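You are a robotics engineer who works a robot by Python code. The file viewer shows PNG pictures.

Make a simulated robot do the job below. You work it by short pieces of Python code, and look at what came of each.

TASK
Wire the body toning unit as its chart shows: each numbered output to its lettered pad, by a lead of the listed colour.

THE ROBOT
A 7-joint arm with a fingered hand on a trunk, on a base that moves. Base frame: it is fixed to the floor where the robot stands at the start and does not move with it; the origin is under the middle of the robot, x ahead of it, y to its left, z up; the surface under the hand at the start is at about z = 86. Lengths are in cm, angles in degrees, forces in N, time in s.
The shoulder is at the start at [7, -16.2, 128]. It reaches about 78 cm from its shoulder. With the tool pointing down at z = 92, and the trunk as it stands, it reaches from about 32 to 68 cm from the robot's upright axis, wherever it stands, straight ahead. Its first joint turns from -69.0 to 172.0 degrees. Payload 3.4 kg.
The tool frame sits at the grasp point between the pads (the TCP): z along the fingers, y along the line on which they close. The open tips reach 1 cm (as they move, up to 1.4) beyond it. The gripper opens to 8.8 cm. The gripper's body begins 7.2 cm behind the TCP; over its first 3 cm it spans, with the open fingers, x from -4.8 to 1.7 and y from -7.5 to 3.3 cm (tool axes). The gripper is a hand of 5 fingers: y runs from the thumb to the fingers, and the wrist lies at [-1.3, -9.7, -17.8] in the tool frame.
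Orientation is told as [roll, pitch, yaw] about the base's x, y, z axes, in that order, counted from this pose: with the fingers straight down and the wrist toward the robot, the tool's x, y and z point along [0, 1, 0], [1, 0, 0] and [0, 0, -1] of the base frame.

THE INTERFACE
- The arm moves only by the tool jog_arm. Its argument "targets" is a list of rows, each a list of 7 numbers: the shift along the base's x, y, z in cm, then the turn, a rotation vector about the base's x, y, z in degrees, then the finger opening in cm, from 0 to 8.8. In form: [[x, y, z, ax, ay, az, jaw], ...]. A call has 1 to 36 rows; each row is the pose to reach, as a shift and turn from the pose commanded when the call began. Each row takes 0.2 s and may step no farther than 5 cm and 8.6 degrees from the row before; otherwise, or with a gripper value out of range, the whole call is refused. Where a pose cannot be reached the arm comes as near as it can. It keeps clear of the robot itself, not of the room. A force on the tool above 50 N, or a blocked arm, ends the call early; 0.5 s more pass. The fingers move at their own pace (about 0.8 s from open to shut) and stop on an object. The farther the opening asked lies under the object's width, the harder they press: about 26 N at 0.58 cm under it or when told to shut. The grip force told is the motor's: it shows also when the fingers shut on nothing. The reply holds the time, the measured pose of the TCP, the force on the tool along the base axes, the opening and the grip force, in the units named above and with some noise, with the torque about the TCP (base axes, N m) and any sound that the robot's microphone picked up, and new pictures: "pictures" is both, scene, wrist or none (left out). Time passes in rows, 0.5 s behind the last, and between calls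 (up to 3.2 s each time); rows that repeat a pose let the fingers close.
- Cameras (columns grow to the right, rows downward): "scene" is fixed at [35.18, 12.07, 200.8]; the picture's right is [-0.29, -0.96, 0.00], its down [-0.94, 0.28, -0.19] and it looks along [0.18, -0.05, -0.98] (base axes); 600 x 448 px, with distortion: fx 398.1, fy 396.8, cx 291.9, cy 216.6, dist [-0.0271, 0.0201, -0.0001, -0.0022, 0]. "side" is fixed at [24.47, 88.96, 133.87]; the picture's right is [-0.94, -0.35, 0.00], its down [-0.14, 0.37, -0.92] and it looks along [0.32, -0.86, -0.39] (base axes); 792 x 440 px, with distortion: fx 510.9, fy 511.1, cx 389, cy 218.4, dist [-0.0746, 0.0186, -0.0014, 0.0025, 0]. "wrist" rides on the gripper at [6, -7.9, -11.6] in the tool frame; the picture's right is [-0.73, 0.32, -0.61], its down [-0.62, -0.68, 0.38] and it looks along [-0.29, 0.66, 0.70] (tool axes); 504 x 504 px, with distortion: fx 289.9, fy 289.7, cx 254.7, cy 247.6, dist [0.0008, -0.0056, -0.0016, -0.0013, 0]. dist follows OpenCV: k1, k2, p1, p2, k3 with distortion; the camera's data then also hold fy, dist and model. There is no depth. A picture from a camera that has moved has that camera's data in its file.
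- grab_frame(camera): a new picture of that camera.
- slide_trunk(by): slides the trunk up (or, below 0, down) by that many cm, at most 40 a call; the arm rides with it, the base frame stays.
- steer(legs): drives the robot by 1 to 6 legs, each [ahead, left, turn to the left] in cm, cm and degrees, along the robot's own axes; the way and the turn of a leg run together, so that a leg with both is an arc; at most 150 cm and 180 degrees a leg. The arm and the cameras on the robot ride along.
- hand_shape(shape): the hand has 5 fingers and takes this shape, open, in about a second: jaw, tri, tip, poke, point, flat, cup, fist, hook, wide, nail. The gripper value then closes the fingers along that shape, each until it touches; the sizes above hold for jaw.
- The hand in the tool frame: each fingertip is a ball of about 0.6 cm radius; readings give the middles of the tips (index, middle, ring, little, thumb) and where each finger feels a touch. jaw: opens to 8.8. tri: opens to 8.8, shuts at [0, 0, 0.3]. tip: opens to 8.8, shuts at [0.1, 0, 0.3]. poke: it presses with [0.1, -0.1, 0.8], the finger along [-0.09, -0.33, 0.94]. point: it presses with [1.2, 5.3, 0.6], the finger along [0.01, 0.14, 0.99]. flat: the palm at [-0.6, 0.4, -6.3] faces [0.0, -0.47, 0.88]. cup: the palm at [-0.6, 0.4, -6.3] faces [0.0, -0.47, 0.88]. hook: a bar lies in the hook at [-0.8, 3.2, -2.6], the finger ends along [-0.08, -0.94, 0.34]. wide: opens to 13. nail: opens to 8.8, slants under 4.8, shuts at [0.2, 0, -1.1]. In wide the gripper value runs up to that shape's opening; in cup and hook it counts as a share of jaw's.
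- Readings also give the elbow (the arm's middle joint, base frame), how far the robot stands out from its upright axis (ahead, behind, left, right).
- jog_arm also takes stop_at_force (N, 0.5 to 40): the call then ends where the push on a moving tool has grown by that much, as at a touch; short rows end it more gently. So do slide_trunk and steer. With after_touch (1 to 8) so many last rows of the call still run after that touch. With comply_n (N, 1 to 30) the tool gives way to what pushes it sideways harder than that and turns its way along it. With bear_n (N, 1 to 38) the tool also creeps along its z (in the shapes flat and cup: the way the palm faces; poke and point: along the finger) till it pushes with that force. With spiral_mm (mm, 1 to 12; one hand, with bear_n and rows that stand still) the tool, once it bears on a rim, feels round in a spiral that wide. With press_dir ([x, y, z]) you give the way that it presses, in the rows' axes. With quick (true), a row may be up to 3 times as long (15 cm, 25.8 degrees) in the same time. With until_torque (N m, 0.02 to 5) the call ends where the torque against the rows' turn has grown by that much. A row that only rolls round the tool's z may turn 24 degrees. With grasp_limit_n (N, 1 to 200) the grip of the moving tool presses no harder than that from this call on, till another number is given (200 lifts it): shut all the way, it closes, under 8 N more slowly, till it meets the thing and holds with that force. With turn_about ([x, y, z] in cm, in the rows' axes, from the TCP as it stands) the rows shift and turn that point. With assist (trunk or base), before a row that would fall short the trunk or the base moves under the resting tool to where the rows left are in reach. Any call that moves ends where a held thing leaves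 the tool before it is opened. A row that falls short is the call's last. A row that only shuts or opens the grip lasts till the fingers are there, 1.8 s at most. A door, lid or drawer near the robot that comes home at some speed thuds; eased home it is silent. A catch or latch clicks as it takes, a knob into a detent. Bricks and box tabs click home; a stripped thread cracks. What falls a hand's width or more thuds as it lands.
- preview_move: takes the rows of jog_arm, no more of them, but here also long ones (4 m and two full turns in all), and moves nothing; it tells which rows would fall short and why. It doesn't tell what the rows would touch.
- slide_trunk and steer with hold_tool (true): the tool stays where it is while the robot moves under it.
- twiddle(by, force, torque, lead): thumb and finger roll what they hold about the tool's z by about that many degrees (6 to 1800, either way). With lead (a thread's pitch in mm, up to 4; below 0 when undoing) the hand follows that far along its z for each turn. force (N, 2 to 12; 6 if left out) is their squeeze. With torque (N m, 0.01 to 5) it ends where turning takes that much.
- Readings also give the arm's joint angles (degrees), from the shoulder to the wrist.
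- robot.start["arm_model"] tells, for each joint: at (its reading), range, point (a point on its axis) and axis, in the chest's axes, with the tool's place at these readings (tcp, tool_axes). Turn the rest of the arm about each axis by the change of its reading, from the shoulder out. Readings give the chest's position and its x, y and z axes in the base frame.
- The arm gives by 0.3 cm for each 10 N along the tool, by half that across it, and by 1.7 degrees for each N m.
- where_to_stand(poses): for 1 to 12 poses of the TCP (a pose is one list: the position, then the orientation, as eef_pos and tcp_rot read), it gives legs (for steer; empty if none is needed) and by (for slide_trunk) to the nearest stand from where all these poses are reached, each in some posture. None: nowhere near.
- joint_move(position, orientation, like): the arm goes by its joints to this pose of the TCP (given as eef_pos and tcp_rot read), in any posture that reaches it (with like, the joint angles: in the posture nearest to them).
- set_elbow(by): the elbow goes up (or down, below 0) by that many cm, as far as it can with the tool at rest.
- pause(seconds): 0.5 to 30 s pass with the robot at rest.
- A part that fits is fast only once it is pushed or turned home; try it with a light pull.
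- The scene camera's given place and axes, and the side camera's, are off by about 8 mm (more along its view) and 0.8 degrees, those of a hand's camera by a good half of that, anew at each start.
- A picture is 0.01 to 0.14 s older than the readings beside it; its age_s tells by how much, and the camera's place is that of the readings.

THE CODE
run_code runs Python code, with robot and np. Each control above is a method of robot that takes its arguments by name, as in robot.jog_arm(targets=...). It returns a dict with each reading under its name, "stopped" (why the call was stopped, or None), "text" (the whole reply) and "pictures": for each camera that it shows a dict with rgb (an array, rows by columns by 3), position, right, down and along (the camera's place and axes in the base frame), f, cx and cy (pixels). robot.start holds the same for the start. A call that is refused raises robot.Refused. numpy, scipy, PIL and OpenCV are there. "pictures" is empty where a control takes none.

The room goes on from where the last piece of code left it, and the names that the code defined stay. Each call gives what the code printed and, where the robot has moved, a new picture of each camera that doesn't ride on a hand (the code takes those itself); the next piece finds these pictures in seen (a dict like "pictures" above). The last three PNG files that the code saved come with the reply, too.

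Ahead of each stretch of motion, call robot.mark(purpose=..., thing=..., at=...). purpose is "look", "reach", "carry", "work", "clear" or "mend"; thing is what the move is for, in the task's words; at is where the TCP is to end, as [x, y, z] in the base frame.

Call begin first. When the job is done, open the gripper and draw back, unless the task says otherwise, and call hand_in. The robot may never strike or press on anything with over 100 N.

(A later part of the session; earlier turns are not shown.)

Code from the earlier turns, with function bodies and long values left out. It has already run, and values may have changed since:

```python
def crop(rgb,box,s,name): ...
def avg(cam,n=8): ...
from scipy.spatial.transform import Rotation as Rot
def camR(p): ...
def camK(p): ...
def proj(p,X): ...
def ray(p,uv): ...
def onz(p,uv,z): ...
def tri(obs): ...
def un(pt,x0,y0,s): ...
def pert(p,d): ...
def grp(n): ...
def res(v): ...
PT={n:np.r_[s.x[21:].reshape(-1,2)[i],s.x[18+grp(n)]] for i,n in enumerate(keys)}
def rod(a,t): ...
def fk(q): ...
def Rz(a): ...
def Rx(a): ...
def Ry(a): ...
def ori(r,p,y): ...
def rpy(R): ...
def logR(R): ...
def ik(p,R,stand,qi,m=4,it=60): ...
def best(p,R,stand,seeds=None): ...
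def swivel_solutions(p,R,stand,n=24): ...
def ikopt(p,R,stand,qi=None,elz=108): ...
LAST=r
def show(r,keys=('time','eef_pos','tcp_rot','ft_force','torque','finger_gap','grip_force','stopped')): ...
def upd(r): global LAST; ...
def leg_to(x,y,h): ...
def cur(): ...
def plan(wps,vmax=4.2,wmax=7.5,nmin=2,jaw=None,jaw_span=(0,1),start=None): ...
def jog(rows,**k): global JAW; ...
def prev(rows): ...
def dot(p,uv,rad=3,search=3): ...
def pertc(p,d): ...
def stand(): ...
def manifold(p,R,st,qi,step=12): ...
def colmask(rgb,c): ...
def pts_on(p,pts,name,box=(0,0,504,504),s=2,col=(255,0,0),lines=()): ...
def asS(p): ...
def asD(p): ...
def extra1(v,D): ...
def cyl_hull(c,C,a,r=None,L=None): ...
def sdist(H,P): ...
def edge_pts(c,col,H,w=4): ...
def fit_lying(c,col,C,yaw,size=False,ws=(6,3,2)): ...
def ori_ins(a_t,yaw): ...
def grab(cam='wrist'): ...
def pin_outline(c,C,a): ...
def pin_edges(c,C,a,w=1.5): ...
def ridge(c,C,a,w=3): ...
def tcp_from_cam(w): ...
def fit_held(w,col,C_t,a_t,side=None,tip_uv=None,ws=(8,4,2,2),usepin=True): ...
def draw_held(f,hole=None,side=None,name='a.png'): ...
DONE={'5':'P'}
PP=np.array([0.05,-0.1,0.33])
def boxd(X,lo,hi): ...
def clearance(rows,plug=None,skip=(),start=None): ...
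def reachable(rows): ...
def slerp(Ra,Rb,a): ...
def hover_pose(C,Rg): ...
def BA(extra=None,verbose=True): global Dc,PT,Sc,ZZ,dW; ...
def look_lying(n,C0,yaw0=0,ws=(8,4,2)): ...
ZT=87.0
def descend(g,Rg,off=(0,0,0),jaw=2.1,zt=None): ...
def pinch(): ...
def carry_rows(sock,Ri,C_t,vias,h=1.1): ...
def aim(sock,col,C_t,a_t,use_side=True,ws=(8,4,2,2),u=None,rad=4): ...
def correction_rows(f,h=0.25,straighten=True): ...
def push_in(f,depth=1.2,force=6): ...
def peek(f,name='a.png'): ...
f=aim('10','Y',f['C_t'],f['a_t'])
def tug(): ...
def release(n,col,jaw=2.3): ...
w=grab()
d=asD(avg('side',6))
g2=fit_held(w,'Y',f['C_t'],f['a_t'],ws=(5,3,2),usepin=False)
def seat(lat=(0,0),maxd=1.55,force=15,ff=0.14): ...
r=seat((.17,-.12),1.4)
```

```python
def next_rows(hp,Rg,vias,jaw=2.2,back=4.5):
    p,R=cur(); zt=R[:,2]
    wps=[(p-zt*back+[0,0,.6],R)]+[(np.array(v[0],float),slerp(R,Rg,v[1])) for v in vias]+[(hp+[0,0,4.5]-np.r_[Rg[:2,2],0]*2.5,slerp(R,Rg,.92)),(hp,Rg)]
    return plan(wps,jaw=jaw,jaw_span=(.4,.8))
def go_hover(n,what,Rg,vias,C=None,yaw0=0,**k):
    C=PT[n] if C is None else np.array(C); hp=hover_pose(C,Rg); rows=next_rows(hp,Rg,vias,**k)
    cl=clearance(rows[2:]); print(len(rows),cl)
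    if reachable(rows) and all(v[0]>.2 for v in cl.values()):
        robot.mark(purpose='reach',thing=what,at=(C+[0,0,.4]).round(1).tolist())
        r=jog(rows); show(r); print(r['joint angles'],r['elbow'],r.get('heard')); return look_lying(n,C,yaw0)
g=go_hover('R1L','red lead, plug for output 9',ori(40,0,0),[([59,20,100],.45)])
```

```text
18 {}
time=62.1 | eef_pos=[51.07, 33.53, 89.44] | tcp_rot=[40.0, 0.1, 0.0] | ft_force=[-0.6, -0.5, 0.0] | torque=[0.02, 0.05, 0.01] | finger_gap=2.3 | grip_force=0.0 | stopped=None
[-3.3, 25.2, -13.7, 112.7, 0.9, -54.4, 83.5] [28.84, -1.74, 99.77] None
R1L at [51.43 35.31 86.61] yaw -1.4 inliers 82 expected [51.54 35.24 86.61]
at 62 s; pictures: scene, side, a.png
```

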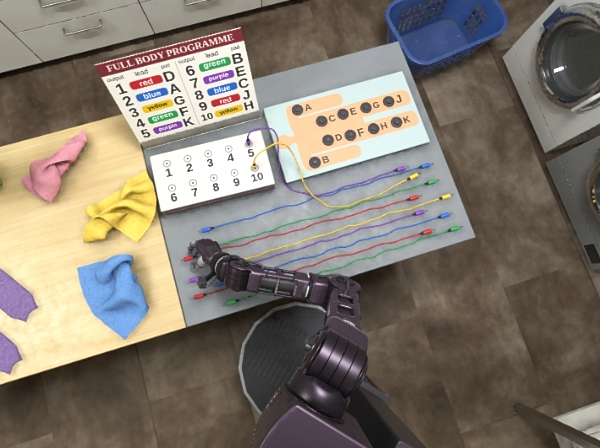

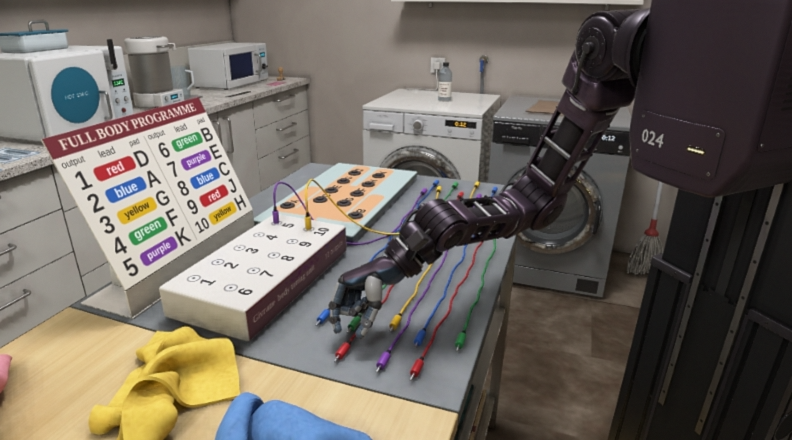

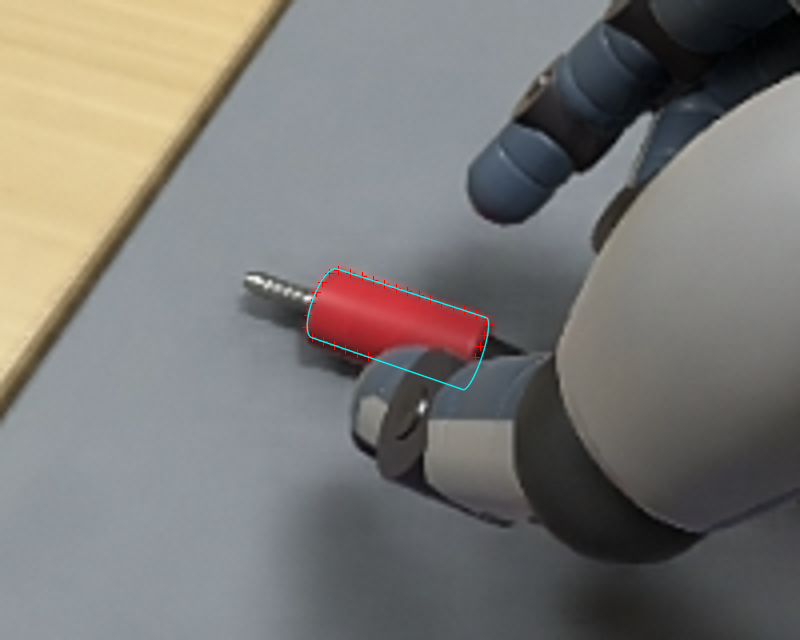

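```python
def take_L(g,sock,col,what,yawi=60,off=(0,0,0),jaw=2.1,vias=None,roll=40):
    global f
    r=descend(g,ori(roll,0,g['yaw']),off=off,jaw=jaw)
    if not(abs(r['eef_pos'][2]-ZT)<0.2 and pinch()): print('CHECK GRASP'); pts_on(grab(),[],'a.png',(140,220,340,380),4); return
    carry_L(sock,col,what,yawi,vias,roll)
def carry_L(sock,col,what,yawi=60,vias=None,roll=40):
    global f
    robot.mark(purpose='carry',thing=what,at=(PT[sock]+[0,0,1.4]).round(1).tolist())
    a_t=np.array([np.cos(np.radians(roll-1)),0,np.sin(np.radians(roll-1))]); C_t=np.array([.08,-.15,.28]); Ri=ori_ins(a_t,yawi); p,R=cur(); S=PT[sock]
    vias=vias or [(p+[0,-.4,2.5],0),(p+[2.5,-6.5,8.5],.15),([max(p[0]+6,S[0]-11),S[1]+4,100],.6)]
    rows=carry_rows(sock,Ri,C_t,vias)
    cl=clearance(rows[3:],(C_t,a_t)); print(len(rows),cl)
    if reachable(rows) and all(v[0]>.3 for v in cl.values()):
        r=jog(rows); show(r); print(r['joint angles'],r.get('heard')); f=aim(sock,col,C_t,a_t)
    else: print('NOT MOVED')
take_L(g,'9','R','red lead, plug to output 9')
```

```text
time=64.4 | eef_pos=[51.51, 34.97, 87.39] | tcp_rot=[39.7, -0.4, -1.1] | ft_force=[0.7, 1.3, 0.4] | torque=[-0.11, -0.05, 0.06] | finger_gap=2.02 | grip_force=0.0 | stopped=stopped in row 8: the force on the tool changed by as much as was asked; the commanded pose now lies on the row's line, as far along as the tool got
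touch [None, None, None, [-4.28, 1.34, -3.4], None] None
CHECK GRASP
at 64 s; pictures: scene, side, a.png
```

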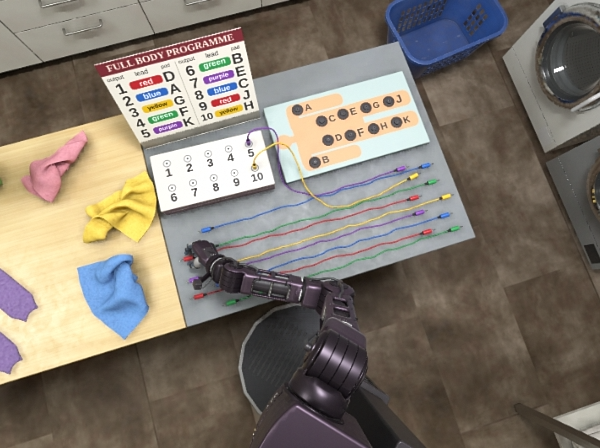

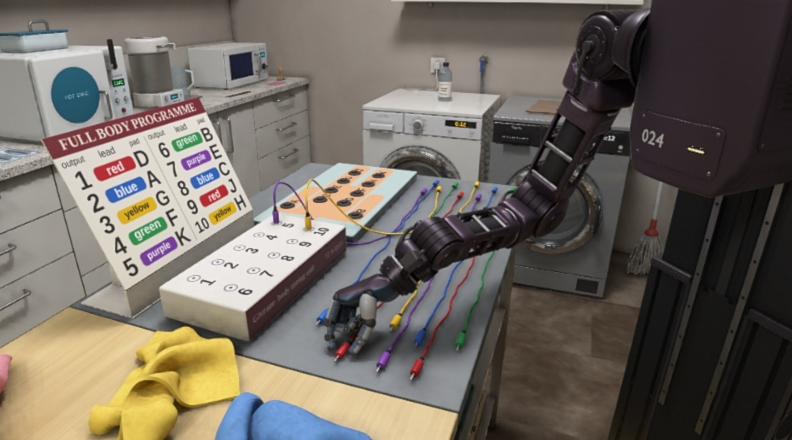

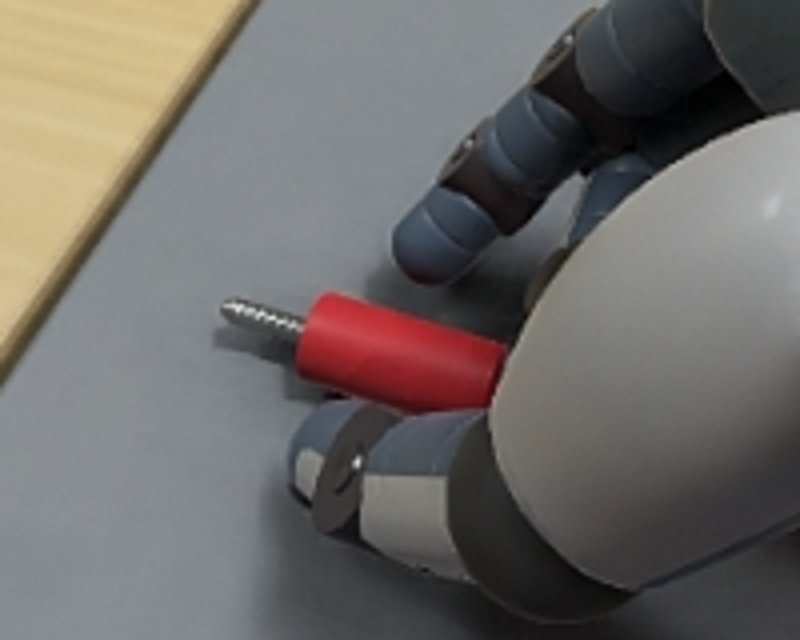

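```python
p,R=cur(); Rn=ori(34,0,-1.4); d=p+R@PP-Rn@PP-p; d[2]=87.03-p[2]; rv=np.degrees(logR(Rn@R.T))
r=jog([np.r_[d[:2]*a,d[2]*b,rv*a,2.1] for a,b in [(.5,0),(1,.3),(1,.7),(1,1)]],stop_at_force=3); show(r); print(r.get('touch'))
if abs(r['eef_pos'][2]-ZT)<0.2 and pinch():
    carry_L('9','R','red lead, plug to output 9',roll=34)
```

```text
time=65.5 | eef_pos=[51.51, 34.91, 87.1] | tcp_rot=[34.3, 0.3, -1.4] | ft_force=[0.6, 1.1, 3.5] | torque=[0.02, -0.02, 0.03] | finger_gap=2.07 | grip_force=0.2 | stopped=None
[[-0.35, 1.75, 0.98], None, None, None, None]
time=66.2 | eef_pos=[51.5, 34.86, 87.1] | tcp_rot=[34.3, 0.3, -1.4] | ft_force=[0.2, -1.1, 3.2] | torque=[0.0, 0.03, 0.03] | finger_gap=0.96 | grip_force=5.7 | stopped=None
touch [[-0.18, 0.75, 0.58], None, None, None, [-0.29, -1.21, 0.8]] [0.02, 0.97, 0.46] [0.12, -1.34, 0.32]
19 {'unit': (1.1, 15, 21)}
time=70.5 | eef_pos=[70.51, 15.91, 95.85] | tcp_rot=[-57.3, -0.2, 60.2] | ft_force=[-0.3, -0.6, 0.1] | torque=[0.03, -0.05, -0.01] | finger_gap=0.96 | grip_force=11.5 | stopped=None
[13.8, 61.0, -34.1, 102.0, -7.8, -56.3, 16.4] None
{'a': array([ 0.03,  0.03, -1.  ]), 'C_t': array([ 0.18, -0.21,  0.3 ]), 'a_t': array([0.83, 0.04, 0.55]), 'n': 38} ridge 118 camshift [-0.04  0.07 -0.1 ] 
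  err wrist-only [ 0.02 -0.14 -0.82] err [-0.09 -0.14 -0.81]
at 71 s; pictures: scene, side, a.png
```

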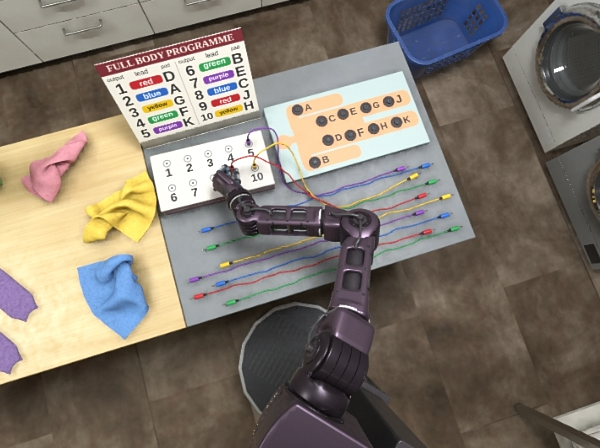

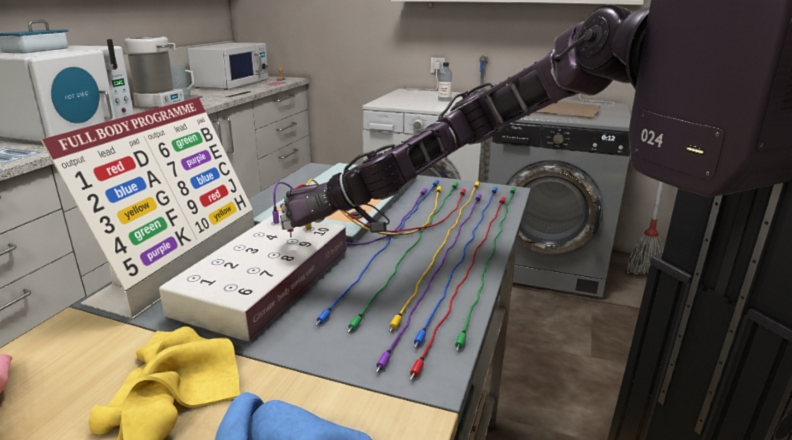

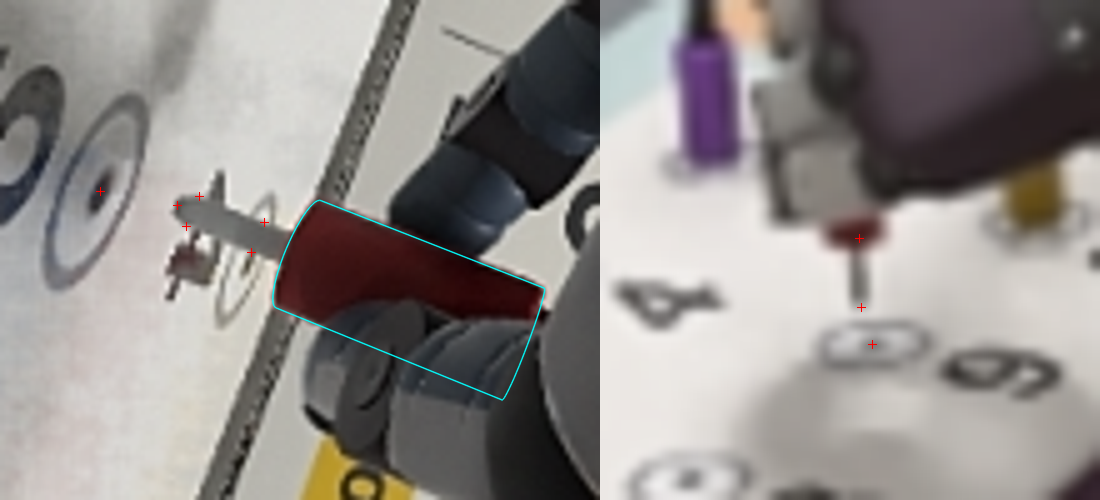

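```python
def correction_rows(f,h=0.25,thr=4):
    e=f['H']+[0,0,h]-f['tip']; rv=np.cross(f['a'],[0,0,-1.]); ang=np.degrees(np.arcsin(np.linalg.norm(rv)))
    rv=rv/np.linalg.norm(rv)*ang if ang>thr else np.zeros(3)
    Rr=Rot.from_rotvec(np.radians(rv)).as_matrix(); arm=f['tip']-f['p']; e=e-(Rr@arm-arm)
    k=max(1,int(np.ceil(ang/6))); A=[(.5,.25),(.9,.55),(1,.85),(1,1)] if k<=2 else [(i/(k+2),i/(k+3)) for i in range(1,k+3)]+[(1,1)]
    return [np.r_[e[:2]*a,e[2]*b,rv*a,0] for a,b in A]
def tug(back=0.08):
    F=max(LAST['ft_force'][2],0); z0=LAST['eef_pos'][2]; D=0.07*F+0.22; lat=np.clip(np.array(LAST['ft_force'][:2])*.03,-.2,.2)
    r=jog([np.r_[lat*a,D*a,0,0,0,0] for a in (.35,.65,.85,1,1,1)]); Fz=r['mean force'][2]
    if Fz>-1.0 and r['eef_pos'][2]-z0<.35:
        D=(Fz+2.5)/17; r=jog([[0,0,D*a,0,0,0,0] for a in (.6,1,1,1)]); Fz=r['mean force'][2]
    print('pull',r['mean force'],'rise',round(r['eef_pos'][2]-z0,2),r.get('heard')); return Fz<-.8 and r['eef_pos'][2]-z0<.45
def snapped(r): return bool(r.get('heard')) and 'snap' in str(r['heard'])
def insert(f,what,ff=.1):
    robot.mark(purpose='work',thing=what,at=(f['H']+[0,0,1.4]).round(1).tolist())
    r,dep=push_in(f); ok=False
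    if dep>0.55 and not r['stopped'] or dep>0.62:
        if not snapped(r): r=seat(maxd=1.62,force=16,ff=ff)
        if snapped(r) and tug(): release(f['sock'],f['col']); ok=True
    peek(f); print('OK' if ok else 'NOT DONE'); return ok
ok=insert(f,'red plug into output 9')
```

```text
time=73.9 | eef_pos=[70.39, 15.78, 94.25] | tcp_rot=[-57.3, -0.5, 60.3] | ft_force=[0.1, 1.7, 3.3] | torque=[-0.02, 0.02, 0.02] | finger_gap=0.75 | grip_force=26.3 | stopped=None
depth by arm 0.79 None
time=76.3 | eef_pos=[70.37, 15.79, 93.54] | tcp_rot=[-57.7, -0.8, 60.3] | ft_force=[-1.3, -1.2, 16.2] | torque=[0.04, -0.03, 0.0] | finger_gap=0.72 | grip_force=26.3 | stopped=None
heard snap
pull [-2.61, -0.44, -4.05] rise 0.31 None
time=78.9 | eef_pos=[70.44, 15.76, 93.84] | tcp_rot=[-57.2, -0.3, 60.2] | ft_force=[-0.3, 0.2, 0.2] | torque=[-0.01, 0.0, -0.01] | finger_gap=2.4 | grip_force=0.1 | stopped=None
OK
at 79 s; pictures: scene, side, a.png
```

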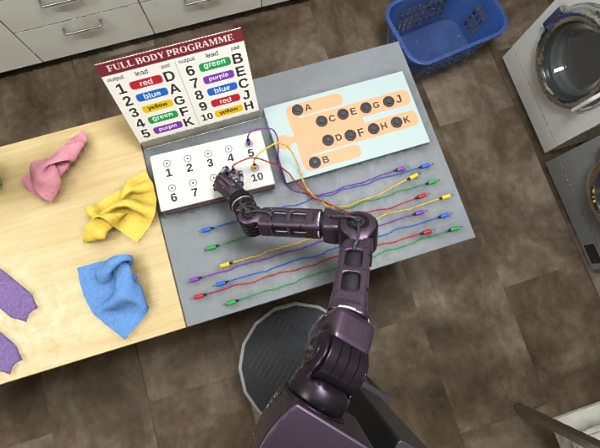

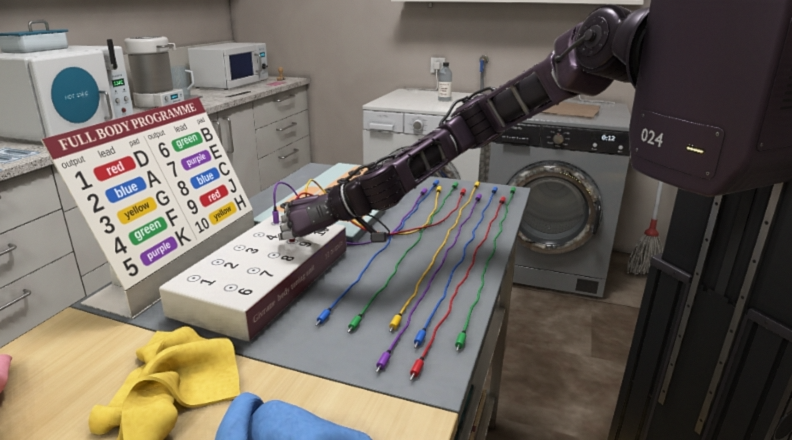

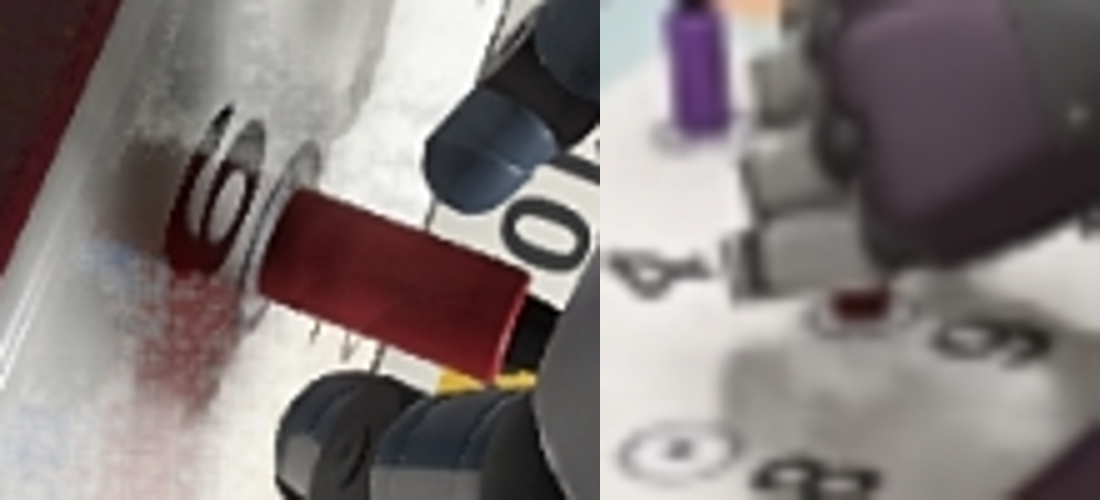

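```python
g=go_hover('G1L','green lead, plug for output 4',ori(40,0,0),[([58,22,99.5],.5)])
```

```text
18 {}
time=82.9 | eef_pos=[51.99, 26.65, 89.58] | tcp_rot=[40.2, -0.2, -0.1] | ft_force=[-0.4, 0.3, -0.4] | torque=[0.0, 0.03, -0.01] | finger_gap=1.91 | grip_force=0.1 | stopped=None
[-14.5, 29.1, -1.7, 117.1, 10.6, -48.6, 76.3] [26.67, -6.68, 101.18] None
G1L at [52.76 28.24 86.61] yaw 0.7 inliers 80 expected [52.68 28.34 86.61]
at 83 s; pictures: scene, side, a.png
```

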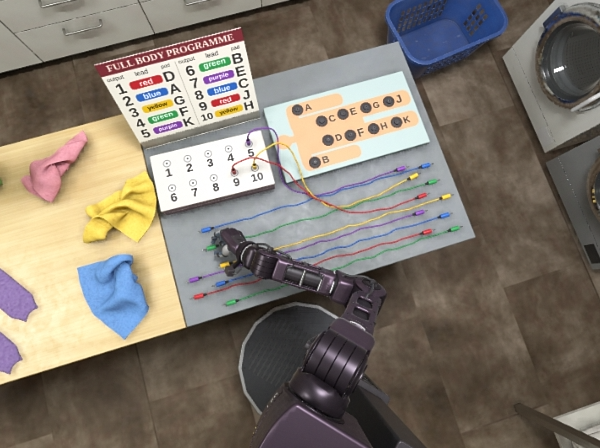

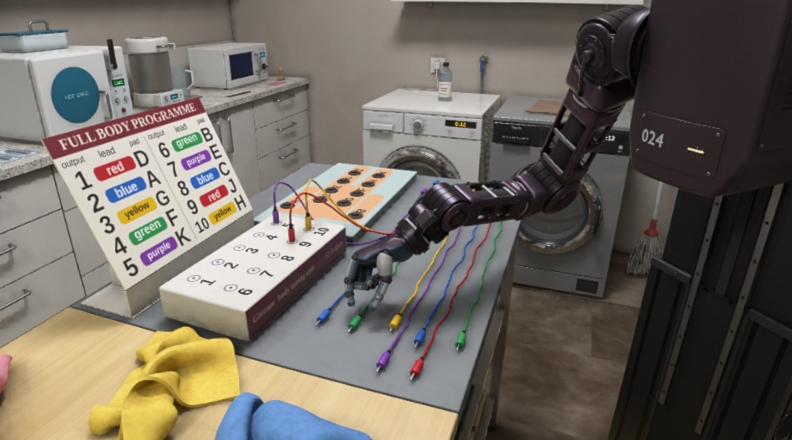

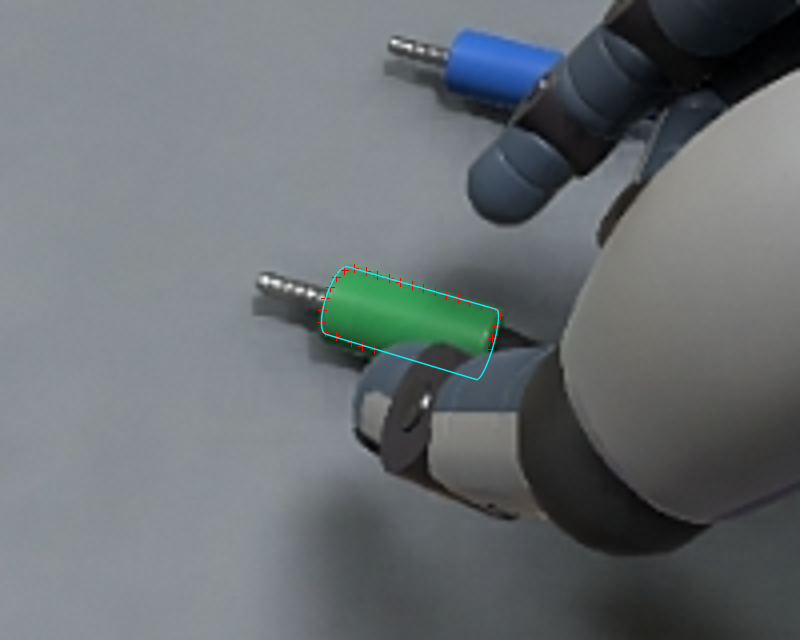

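```python
C=g['C']; p=np.r_[C[:2],87]
take_L(g,'4','G','green lead, plug to output 4',yawi=35,jaw=2.2,vias=[(p+[0,-.6,2.5],0),(p+[2,-5.5,9.5],.12),([62,17.5,104],.45),([72,17,104.5],.8)])
```

```text
time=85.8 | eef_pos=[52.81, 27.94, 86.95] | tcp_rot=[40.0, 0.3, 0.9] | ft_force=[-0.4, -1.8, 2.0] | torque=[0.0, 0.03, 0.01] | finger_gap=2.44 | grip_force=0.0 | stopped=None
touch [None, None, None, None, [-0.33, -1.96, 0.97]] None
time=86.5 | eef_pos=[52.78, 27.97, 86.99] | tcp_rot=[40.2, 0.2, 0.8] | ft_force=[0.3, -0.1, 3.4] | torque=[-0.04, -0.01, 0.01] | finger_gap=0.5 | grip_force=8.7 | stopped=None
touch [[-0.23, 1.03, 0.75], None, None, None, [-0.13, -1.0, 0.76]] [-0.03, 1.14, 0.41] [0.11, -1.28, 0.31]
CHECK GRASP
at 86 s; pictures: scene, side, a.png
```

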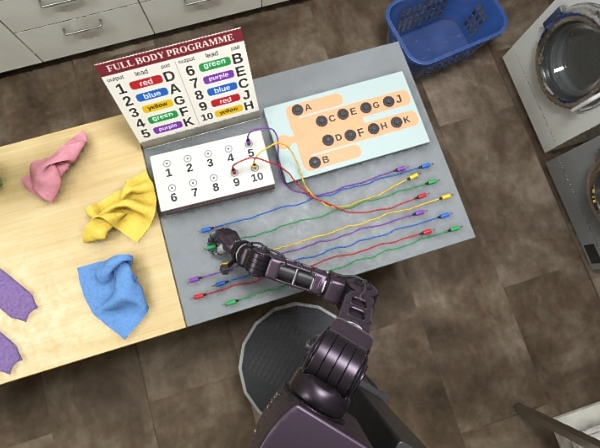

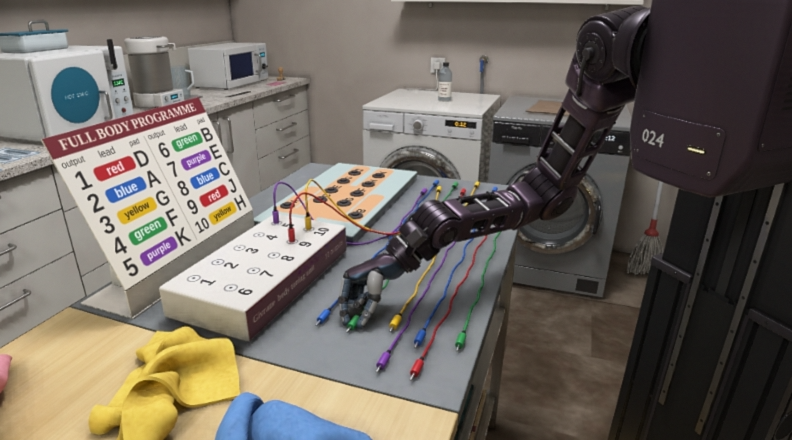

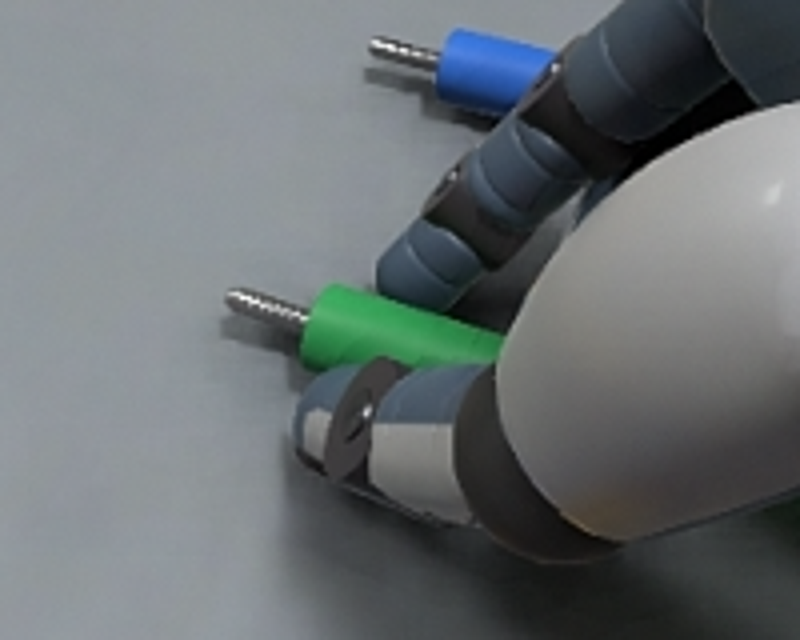

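```python
def pinch():
    r=jog([[0,0,0,0,0,0,0.0]]); show(r); a,b=r['fingertips'][0],r['fingertips'][4]; print('touch',r.get('touch'),a,b); return 1.7<a[1]-b[1]<2.7 and r['finger_gap']<1.3
p=cur()[0]
carry_L('4','G','green lead, plug to output 4',yawi=35,vias=[(p+[0,-.6,2.5],0),(p+[2,-5.5,9.5],.12),([62,17.5,104],.45),([72,17,104.5],.8)])
```

```text
18 {'unit': (1.1, 14, 21)}
time=91.1 | eef_pos=[78.42, 15.66, 95.95] | tcp_rot=[-51.1, 0.0, 35.1] | ft_force=[-0.9, 0.1, -0.3] | torque=[0.04, -0.01, 0.0] | finger_gap=0.72 | grip_force=11.9 | stopped=None
[47.8, 52.5, -60.9, 72.0, 5.8, -65.4, 27.2] None
{'a': array([ 0.  ,  0.07, -1.  ]), 'C_t': array([-0.11, -0.03,  0.38]), 'a_t': array([0.81, 0.04, 0.59]), 'n': 41} ridge 37 camshift [ 0.01  0.05 -0.03] 
  err wrist-only [-0.3  -0.32 -1.09] err [-0.44 -0.25 -1.05]
at 91 s; pictures: scene, side, a.png
```

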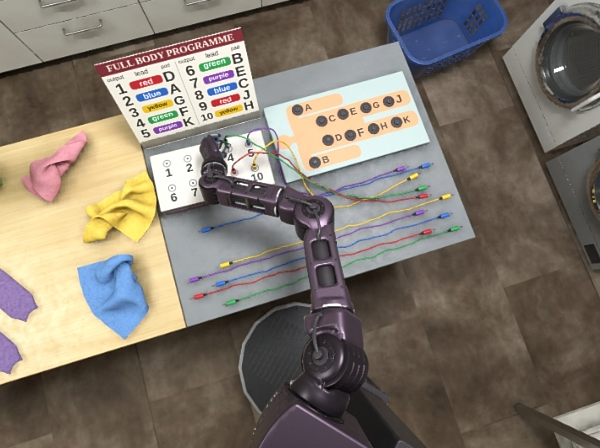

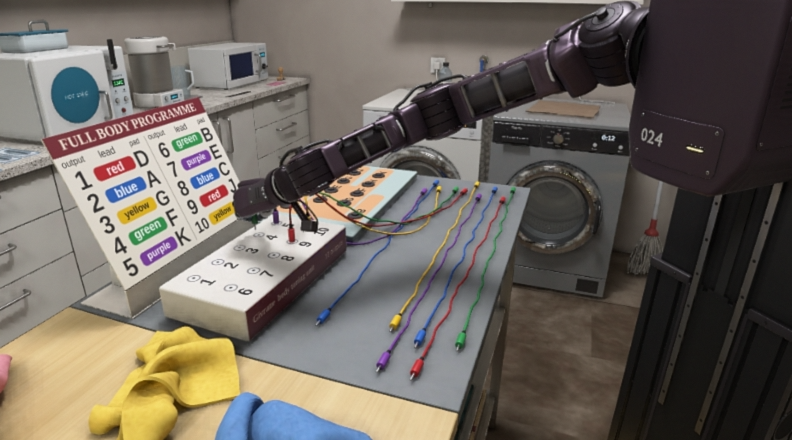

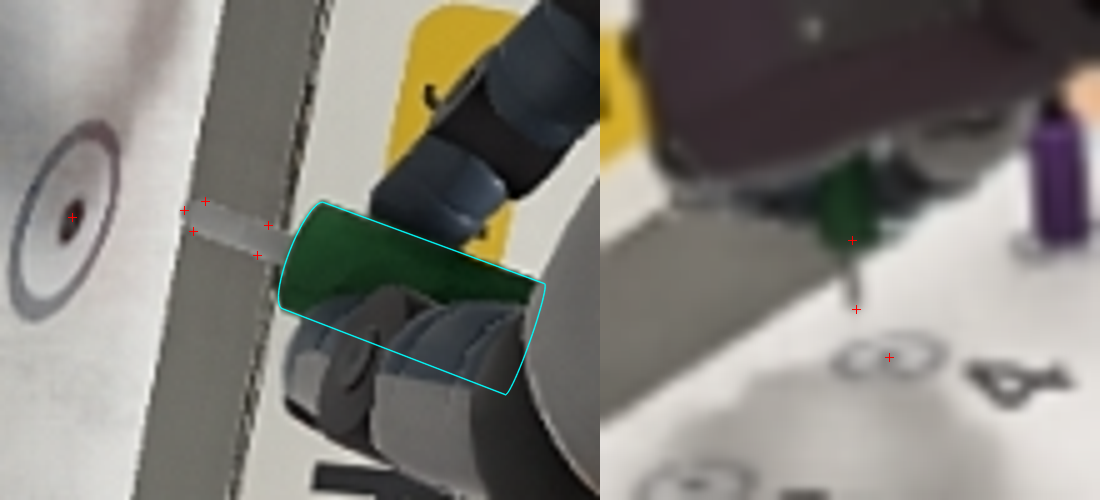

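```python
def refine(f,h=0.55,**k):
    r=jog(correction_rows(f,h=h)); show(r); return aim(f['sock'],f['col'],f['C_t'],f['a_t'],ws=(5,3,2,2),**k)
f=refine(f)
if np.linalg.norm((f['H']-f['tip'])[:2])<.25 and f['n']>20:
    import shutil; shutil.copy('a.png','b.png'); ok=insert(f,'green plug into output 4')
```

```text
time=92.8 | eef_pos=[77.83, 15.55, 95.59] | tcp_rot=[-51.1, 0.0, 35.1] | ft_force=[0.0, -0.8, 0.6] | torque=[0.0, 0.01, -0.02] | finger_gap=0.72 | grip_force=11.8 | stopped=None
{'a': array([-0.02,  0.06, -1.  ]), 'C_t': array([-0.08, -0.09,  0.28]), 'a_t': array([0.81, 0.02, 0.58]), 'n': 44} ridge 103 camshift [-0.02  0.05 -0.1 ] 
  err wrist-only [ 0.15 -0.07 -0.61] err [ 0.16 -0.07 -0.61]
time=95.8 | eef_pos=[77.92, 15.45, 94.16] | tcp_rot=[-51.2, -0.1, 35.1] | ft_force=[0.4, 0.7, 3.7] | torque=[0.01, -0.01, 0.01] | finger_gap=0.6 | grip_force=26.4 | stopped=None
depth by arm 0.82 None
time=98.3 | eef_pos=[77.86, 15.52, 93.21] | tcp_rot=[-51.4, -0.5, 35.1] | ft_force=[-0.7, 4.3, 15.4] | torque=[0.02, -0.05, -0.01] | finger_gap=0.66 | grip_force=26.0 | stopped=None
heard snap
pull [-1.98, 0.86, -3.47] rise 0.37 None
time=100.7 | eef_pos=[77.95, 15.37, 93.68] | tcp_rot=[-51.1, 0.0, 35.1] | ft_force=[0.0, -0.1, 1.0] | torque=[-0.02, -0.01, 0.02] | finger_gap=2.43 | grip_force=0.0 | stopped=None
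OK
at 101 s; pictures: scene, side, b.png, a.png
```

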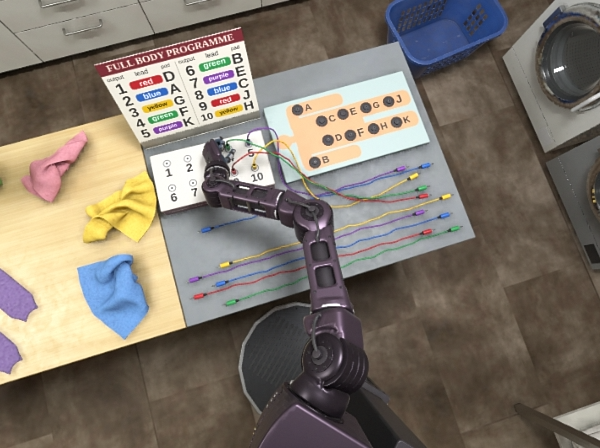

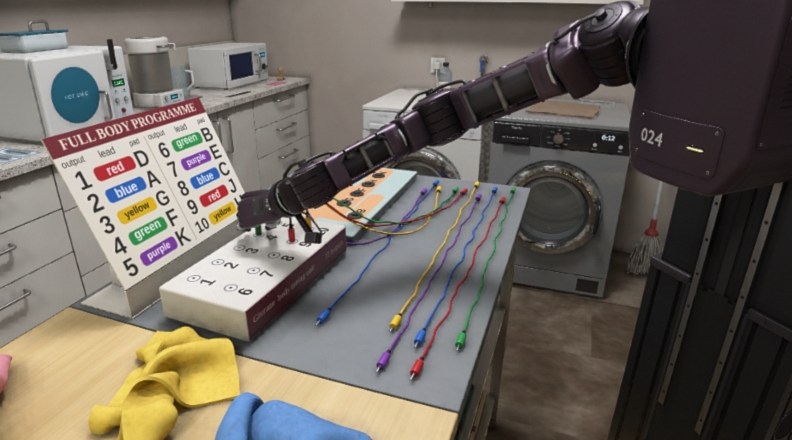

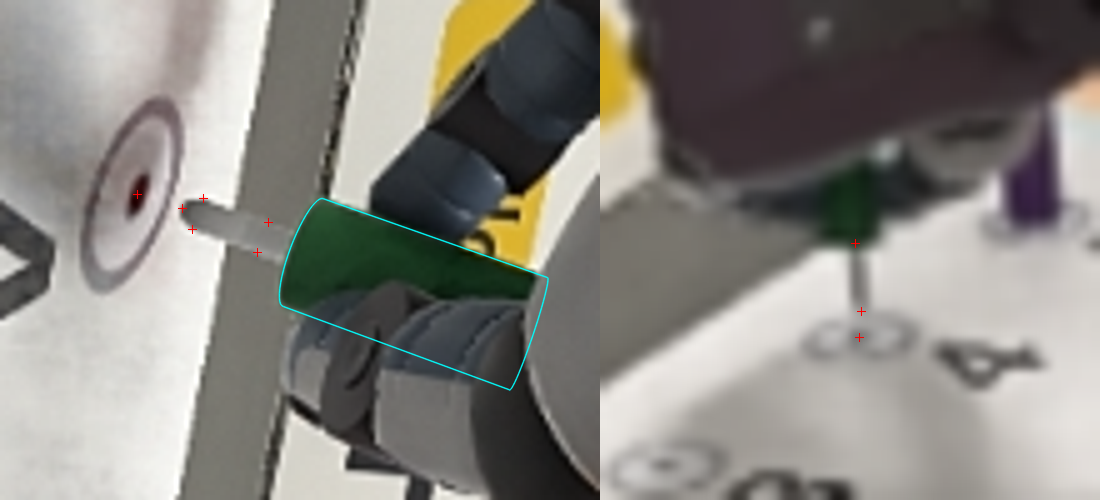

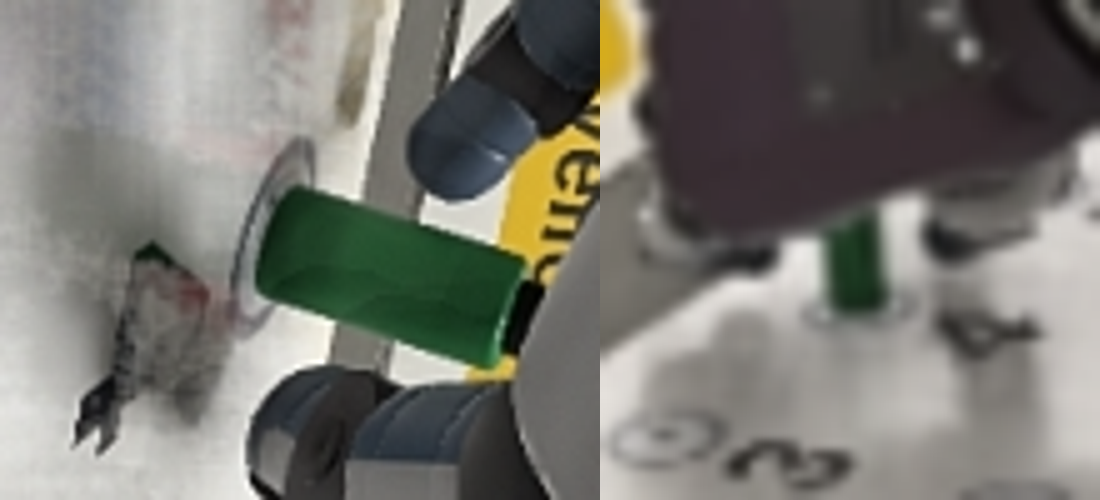

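```python
for n in ['P1R','B1R','Y1R','G1R','R1R','Y2R','P2R','B2R','R2R','G2R']+list('ABCDEFGHJK'): print(n,PT[n],end='; ')
print()
Rset=[('B1R',PT['B1R'],ori(-45,0,0)),('P1R',PT['P1R'],ori(-45,0,-15)),('Y2R',PT['Y2R'],ori(-45,0,0)),('R2R',PT['R2R'],ori(-45,0,0)),('G2R',PT['G2R'],ori(-45,0,0)),('A',PT['A']+[0,0,1.5],ori(45,0,-35)),('B',PT['B']+[0,0,1.5],ori(45,0,-30)),('E',PT['E']+[0,0,1.5],ori(45,0,-35)),('J',PT['J']+[0,0,1.5],ori(45,0,-45)),('K',PT['K']+[0,0,1.5],ori(45,0,-35))]
for st in [(3.8,0,45,128),(3.8,-5,45,128),(3.8,-5,35,128),(3.8,-10,45,128),(3.8,-10,35,128),(3.8,-12,55,128),(3.8,-5,55,128),(3.8,-8,45,132),(3.8,-15,45,130)]:
    out=[]
    for nm,p,R in Rset:
        q,e,mg,el=ikopt(p,R,st,[0,30,50,80,0,-40,0],elz=103); out.append(f"{nm}:{'X%.1f'%e if e>.1 else '%d'%mg}/{el[2]:.0f}")
    print(st,' '.join(out))
S=asS(avg('scene',8)); pts_on(S,[],'a.png',(280,120,480,260),6)
```

```text
P1R [ 59.2  -33.5   86.61]; B1R [ 58.04 -40.37  86.61]; Y1R [ 55.97 -33.77  86.61]; G1R [ 52.63 -40.38  86.61]; R1R [ 49.58 -33.39  86.61]; Y2R [ 47.13 -42.83  86.61]; P2R [ 44.86 -33.43  86.61]; B2R [ 41.86 -40.33  86.61]; R2R [ 38.78 -33.57  86.61]; G2R [ 37.26 -41.77  86.61]; A [85.61 -8.07 88.79]; B [68.16 -8.03 88.79]; C [ 80.09 -14.01  88.79]; D [ 73.67 -13.96  88.79]; E [ 80.49 -20.86  88.79]; F [ 73.28 -20.91  88.79]; G [ 80.52 -28.35  88.79]; H [ 73.3  -28.29  88.79]; J [ 80.49 -35.75  88.79]; K [ 73.28 -35.86  88.79]; 
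(3.8, 0, 45, 128) B1R:33/103 P1R:29/101 Y2R:29/103 R2R:16/106 G2R:13/104 A:24/111 B:43/103 E:37/108 J:X2.8/114 K:X0.3/114
(3.8, -5, 45, 128) B1R:25/103 P1R:24/100 Y2R:28/103 R2R:16/106 G2R:12/106 A:29/109 B:40/103 E:38/106 J:X0.6/114 K:32/107
(3.8, -5, 35, 128) B1R:21/102 P1R:17/101 Y2R:27/103 R2R:17/104 G2R:20/105 A:X0.3/114 B:39/103 E:42/106 J:X0.5/114 K:30/106
(3.8, -10, 45, 128) B1R:18/102 P1R:17/103 Y2R:24/103 R2R:14/104 G2R:14/107 A:29/110 B:36/103 E:39/104 J:35/108 K:30/104
(3.8, -10, 35, 128) B1R:15/101 P1R:15/100 Y2R:20/102 R2R:15/102 G2R:18/105 A:X0.5/114 B:35/103 E:43/105 J:34/108 K:30/103
(3.8, -12, 55, 128) B1R:19/102 P1R:22/101 Y2R:21/103 R2R:10/106 G2R:9/109 A:37/108 B:36/103 E:37/104 J:37/108 K:34/104
(3.8, -5, 55, 128) B1R:29/103 P1R:30/102 Y2R:22/103 R2R:11/108 G2R:5/106 A:35/108 B:41/103 E:38/106 J:X1.3/114 K:34/109
(3.8, -8, 45, 132) B1R:31/103 P1R:25/102 Y2R:29/106 R2R:18/109 G2R:16/110 A:X1.0/116 B:41/103 E:39/109 J:X1.2/116 K:37/109
(3.8, -15, 45, 130) B1R:23/100 P1R:16/101 Y2R:22/103 R2R:13/105 G2R:16/108 A:X0.5/115 B:35/103 E:45/106 J:41/108 K:32/104
at 101 s; pictures: a.png
```

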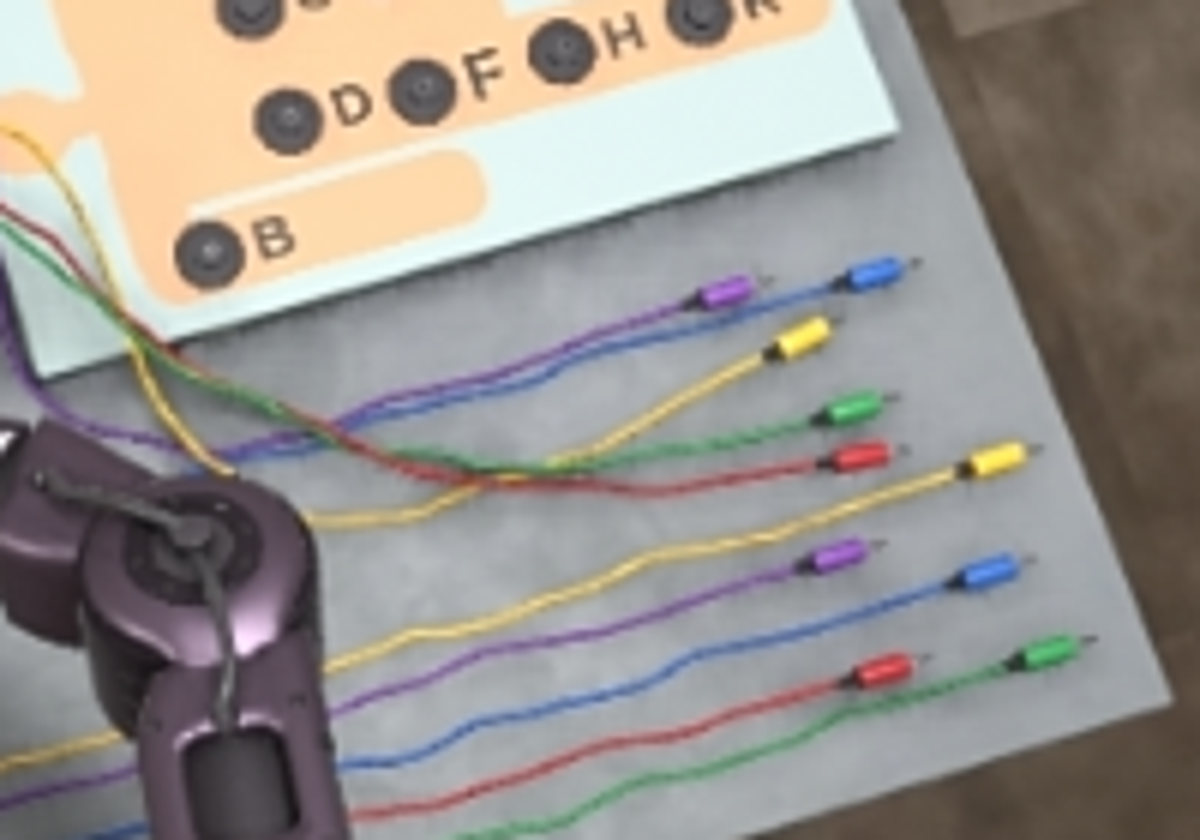

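```python
stR=(3.8,-9,45,128)
for nm,p,R in [('B2R',PT['B2R'],ori(-45,0,0)),('P1R',PT['P1R'],ori(-45,0,0)),('A',PT['A']+[0,0,3.6],ori(45,0,-35)),('B',PT['B']+[0,0,1.6],ori(45,0,-30))]:
    print(nm)
    for q,el in manifold(p,R,stR,[-30,20,50,100,0,-40,0],30): print('  ',q.round(),el.round())
p,R=cur(); Rt=ori(-45,0,0)
rows=plan([(p-R[:,2]*4.5+[0,0,.8],R),([68,20,106],slerp(R,Rt,.3)),([56,6,108],slerp(R,Rt,.75)),([46,-6,104],Rt)],jaw=2.3)
print(len(rows),clearance(rows[2:]),reachable(rows))
```

```text
B2R
   [-66.  31.  20. 121. -24. -73.  56.] [ 16. -43. 115.]
   [-58.  15.  30. 121. -25. -65.  36.] [ 10. -39. 110.]
   [-48.   2.  41. 121. -23. -57.  16.] [  7. -32. 106.]
   [-36.  -9.  53. 121. -18. -51.  -5.] [  6. -25. 102.]
   [-24. -16.  66. 121. -11. -47. -26.] [  8. -19. 100.]
   [-11. -20.  80. 121.  -2. -45. -47.] [ 11. -13.  98.]
   [  3. -20.  94. 121.   6. -45. -67.] [15. -9. 98.]
   [ 16. -18. 109. 121.  14. -48. -88.] [20. -5. 99.]
   [  29.  -12.  123.  121.   20.  -53. -108.] [ 27.  -3. 100.]
   [  41.   -2.  136.  121.   24.  -60. -128.] [ 34.  -3. 103.]
   [  52.   12.  148.  121.   25.  -68. -148.] [ 41.  -5. 108.]
P1R
   [  73.   80. -140.  100.   19.  -74.   99.] [ 46. -32. 124.]
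   [  55.   82. -117.  100.   17.  -75.   94.] [ 45. -33. 123.]
   [ 35.  83. -95. 100.  16. -76.  91.] [ 44. -34. 123.]
   [ 15.  83. -73. 100.  15. -77.  89.] [ 43. -35. 122.]
   [ -5.  81. -51. 100.  13. -77.  85.] [ 42. -36. 121.]
   [-22.  77. -29. 100.  10. -79.  79.] [ 41. -37. 120.]
   [-32.  69. -10. 100.   5. -80.  69.] [ 38. -38. 117.]
   [-33.  54.   6. 100.  -4. -80.  52.] [ 33. -38. 112.]
   [-28.  39.  18. 100. -14. -77.  33.] [ 28. -36. 106.]
   [-20.  24.  31. 100. -22. -71.  14.] [ 25. -30. 101.]
   [-10.  11.  44. 100. -28. -63.  -4.] [ 23. -23.  98.]
   [  2.   1.  59. 100. -31. -54. -23.] [ 24. -16.  97.]
   [ 15.  -5.  74. 100. -31. -46. -42.] [27. -9. 98.]
   [ 29.  -7.  88. 100. -26. -38. -62.] [ 30.  -4. 101.]
   [ 40.  -6. 101. 100. -18. -33. -84.] [ 34.  -1. 104.]
   [  50.   -3.  113.  100.   -7.  -30. -106.] [ 37.   0. 107.]
   [  59.    2.  123.  100.    5.  -30. -130.] [ 41.   0. 111.]
   [  68.    9.  133.  100.   16.  -32. -153.] [ 44.  -1. 115.]
A
   [  63.   56. -105.   41.   20.  -14.  159.] [ 49. -20. 118.]
   [ 54.  56. -84.  41.  26. -16. 140.] [ 48. -21. 117.]
   [ 46.  55. -62.  41.  28. -19. 122.] [ 48. -21. 115.]
   [ 39.  51. -40.  41.  28. -22. 105.] [ 47. -21. 113.]
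   [ 34.  46. -17.  41.  25. -25.  88.] [ 46. -20. 111.]
   [ 33.  39.   5.  41.  19. -28.  70.] [ 45. -18. 110.]
   [ 35.  31.  27.  41.  12. -31.  52.] [ 44. -15. 109.]
   [ 41.  25.  48.  41.   4. -32.  35.] [ 44. -12. 109.]
   [ 48.  21.  69.  41.  -4. -32.  17.] [ 45. -10. 110.]
   [ 57.  19.  90.  41. -12. -31.  -1.] [ 46.  -8. 113.]
   [ 65.  21. 110.  41. -20. -28. -19.] [ 47.  -7. 115.]
   [ 72.  25. 131.  41. -25. -25. -38.] [ 48.  -8. 118.]
B
   [ 15.  75. -56.  97.  -9. -45. 169.] [ 44. -33. 119.]
   [ -1.  70. -35.  97.  -7. -44. 158.] [ 42. -34. 116.]
   [-11.  62. -16.  97.  -4. -43. 143.] [ 39. -34. 113.]
   [-14.  50.  -0.  97.   1. -43. 122.] [ 35. -33. 108.]
   [-12.  36.  12.  97.   6. -44.  99.] [ 32. -30. 104.]
   [ -7.  23.  24.  97.  10. -46.  76.] [ 29. -25. 100.]
   [  1.  11.  37.  97.  13. -49.  54.] [ 27. -19.  98.]
   [ 11.   0.  52.  97.  13. -53.  33.] [ 27. -12.  98.]
   [ 24.  -7.  68.  97.  12. -57.  13.] [ 29.  -5. 100.]
   [ 38. -10.  85.  97.  10. -60.  -6.] [ 32.   0. 104.]
   [ 52. -10. 102.  97.   7. -63. -25.] [ 35.   3. 109.]
   [ 66.  -4. 119.  97.   3. -64. -44.] [ 40.   4. 114.]
   [ 78.   5. 135.  97.  -2. -64. -64.] [ 44.   2. 120.]
   [ 88.  17. 150.  97.  -6. -63. -84.] [ 48.  -2. 125.]
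would fall short: row 9, 10, 11, 12, 13, 14, 15 (row 9: the arm would meet the robot's body; short by 4.1 cm and 3.0 degrees; the last pose is in reach with the trunk moved by 10.0 cm; with assist the robot looks for a place from which the rows are in reach)
15 {} False
at 101 s; pictures: scene, side
```

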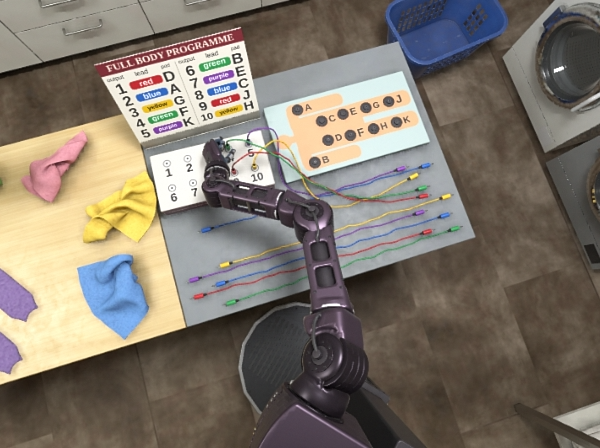

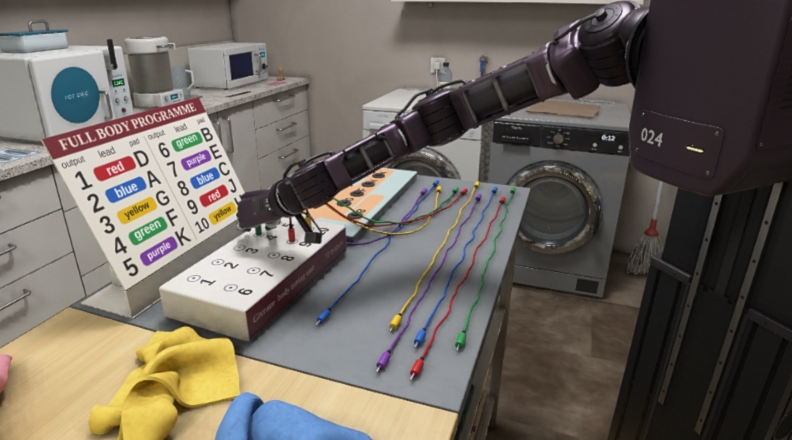

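```python
def pose6(p,R): return np.r_[p,rpy(R)].round(2).tolist()
ps=[pose6(PT[n]+[0,0,z],ori(-45,0,0)) for n,z in [('B2R',.4),('G2R',.4),('G2R',8),('R2R',.4),('R2R',8),('B1R',.4)]]+[pose6(PT[n]+[0,0,4],ori(45,0,-40)) for n in 'ABE']
print(robot.where_to_stand(poses=ps)['text'])
print(robot.where_to_stand(poses=ps+[pose6(PT[n]+[0,0,4],ori(45,0,-45)) for n in 'JK'])['text'])
for last in ([54,-8,104],[52,-14,102],[50,-20,100]):
    rows=plan([(p-R[:,2]*4.5+[0,0,.8],R),([69,19,107],slerp(R,Rt,.25)),([60,4,108],slerp(R,Rt,.65)),(last,Rt)],jaw=2.3)
    print(last,len(rows),clearance(rows[2:]),reachable(rows))
```

```text
legs: [[-7.5, -7.5, 0.0], [0.0, 0.0, 15.0]]
by: -20.0
legs: [[-15.0, -22.5, 0.0], [0.0, 0.0, 15.0]]
by: -50.0
[54, -8, 104] 14 {} True
[52, -14, 102] 15 {} True
[50, -20, 100] 17 {} True
at 101 s; pictures: scene, side
```

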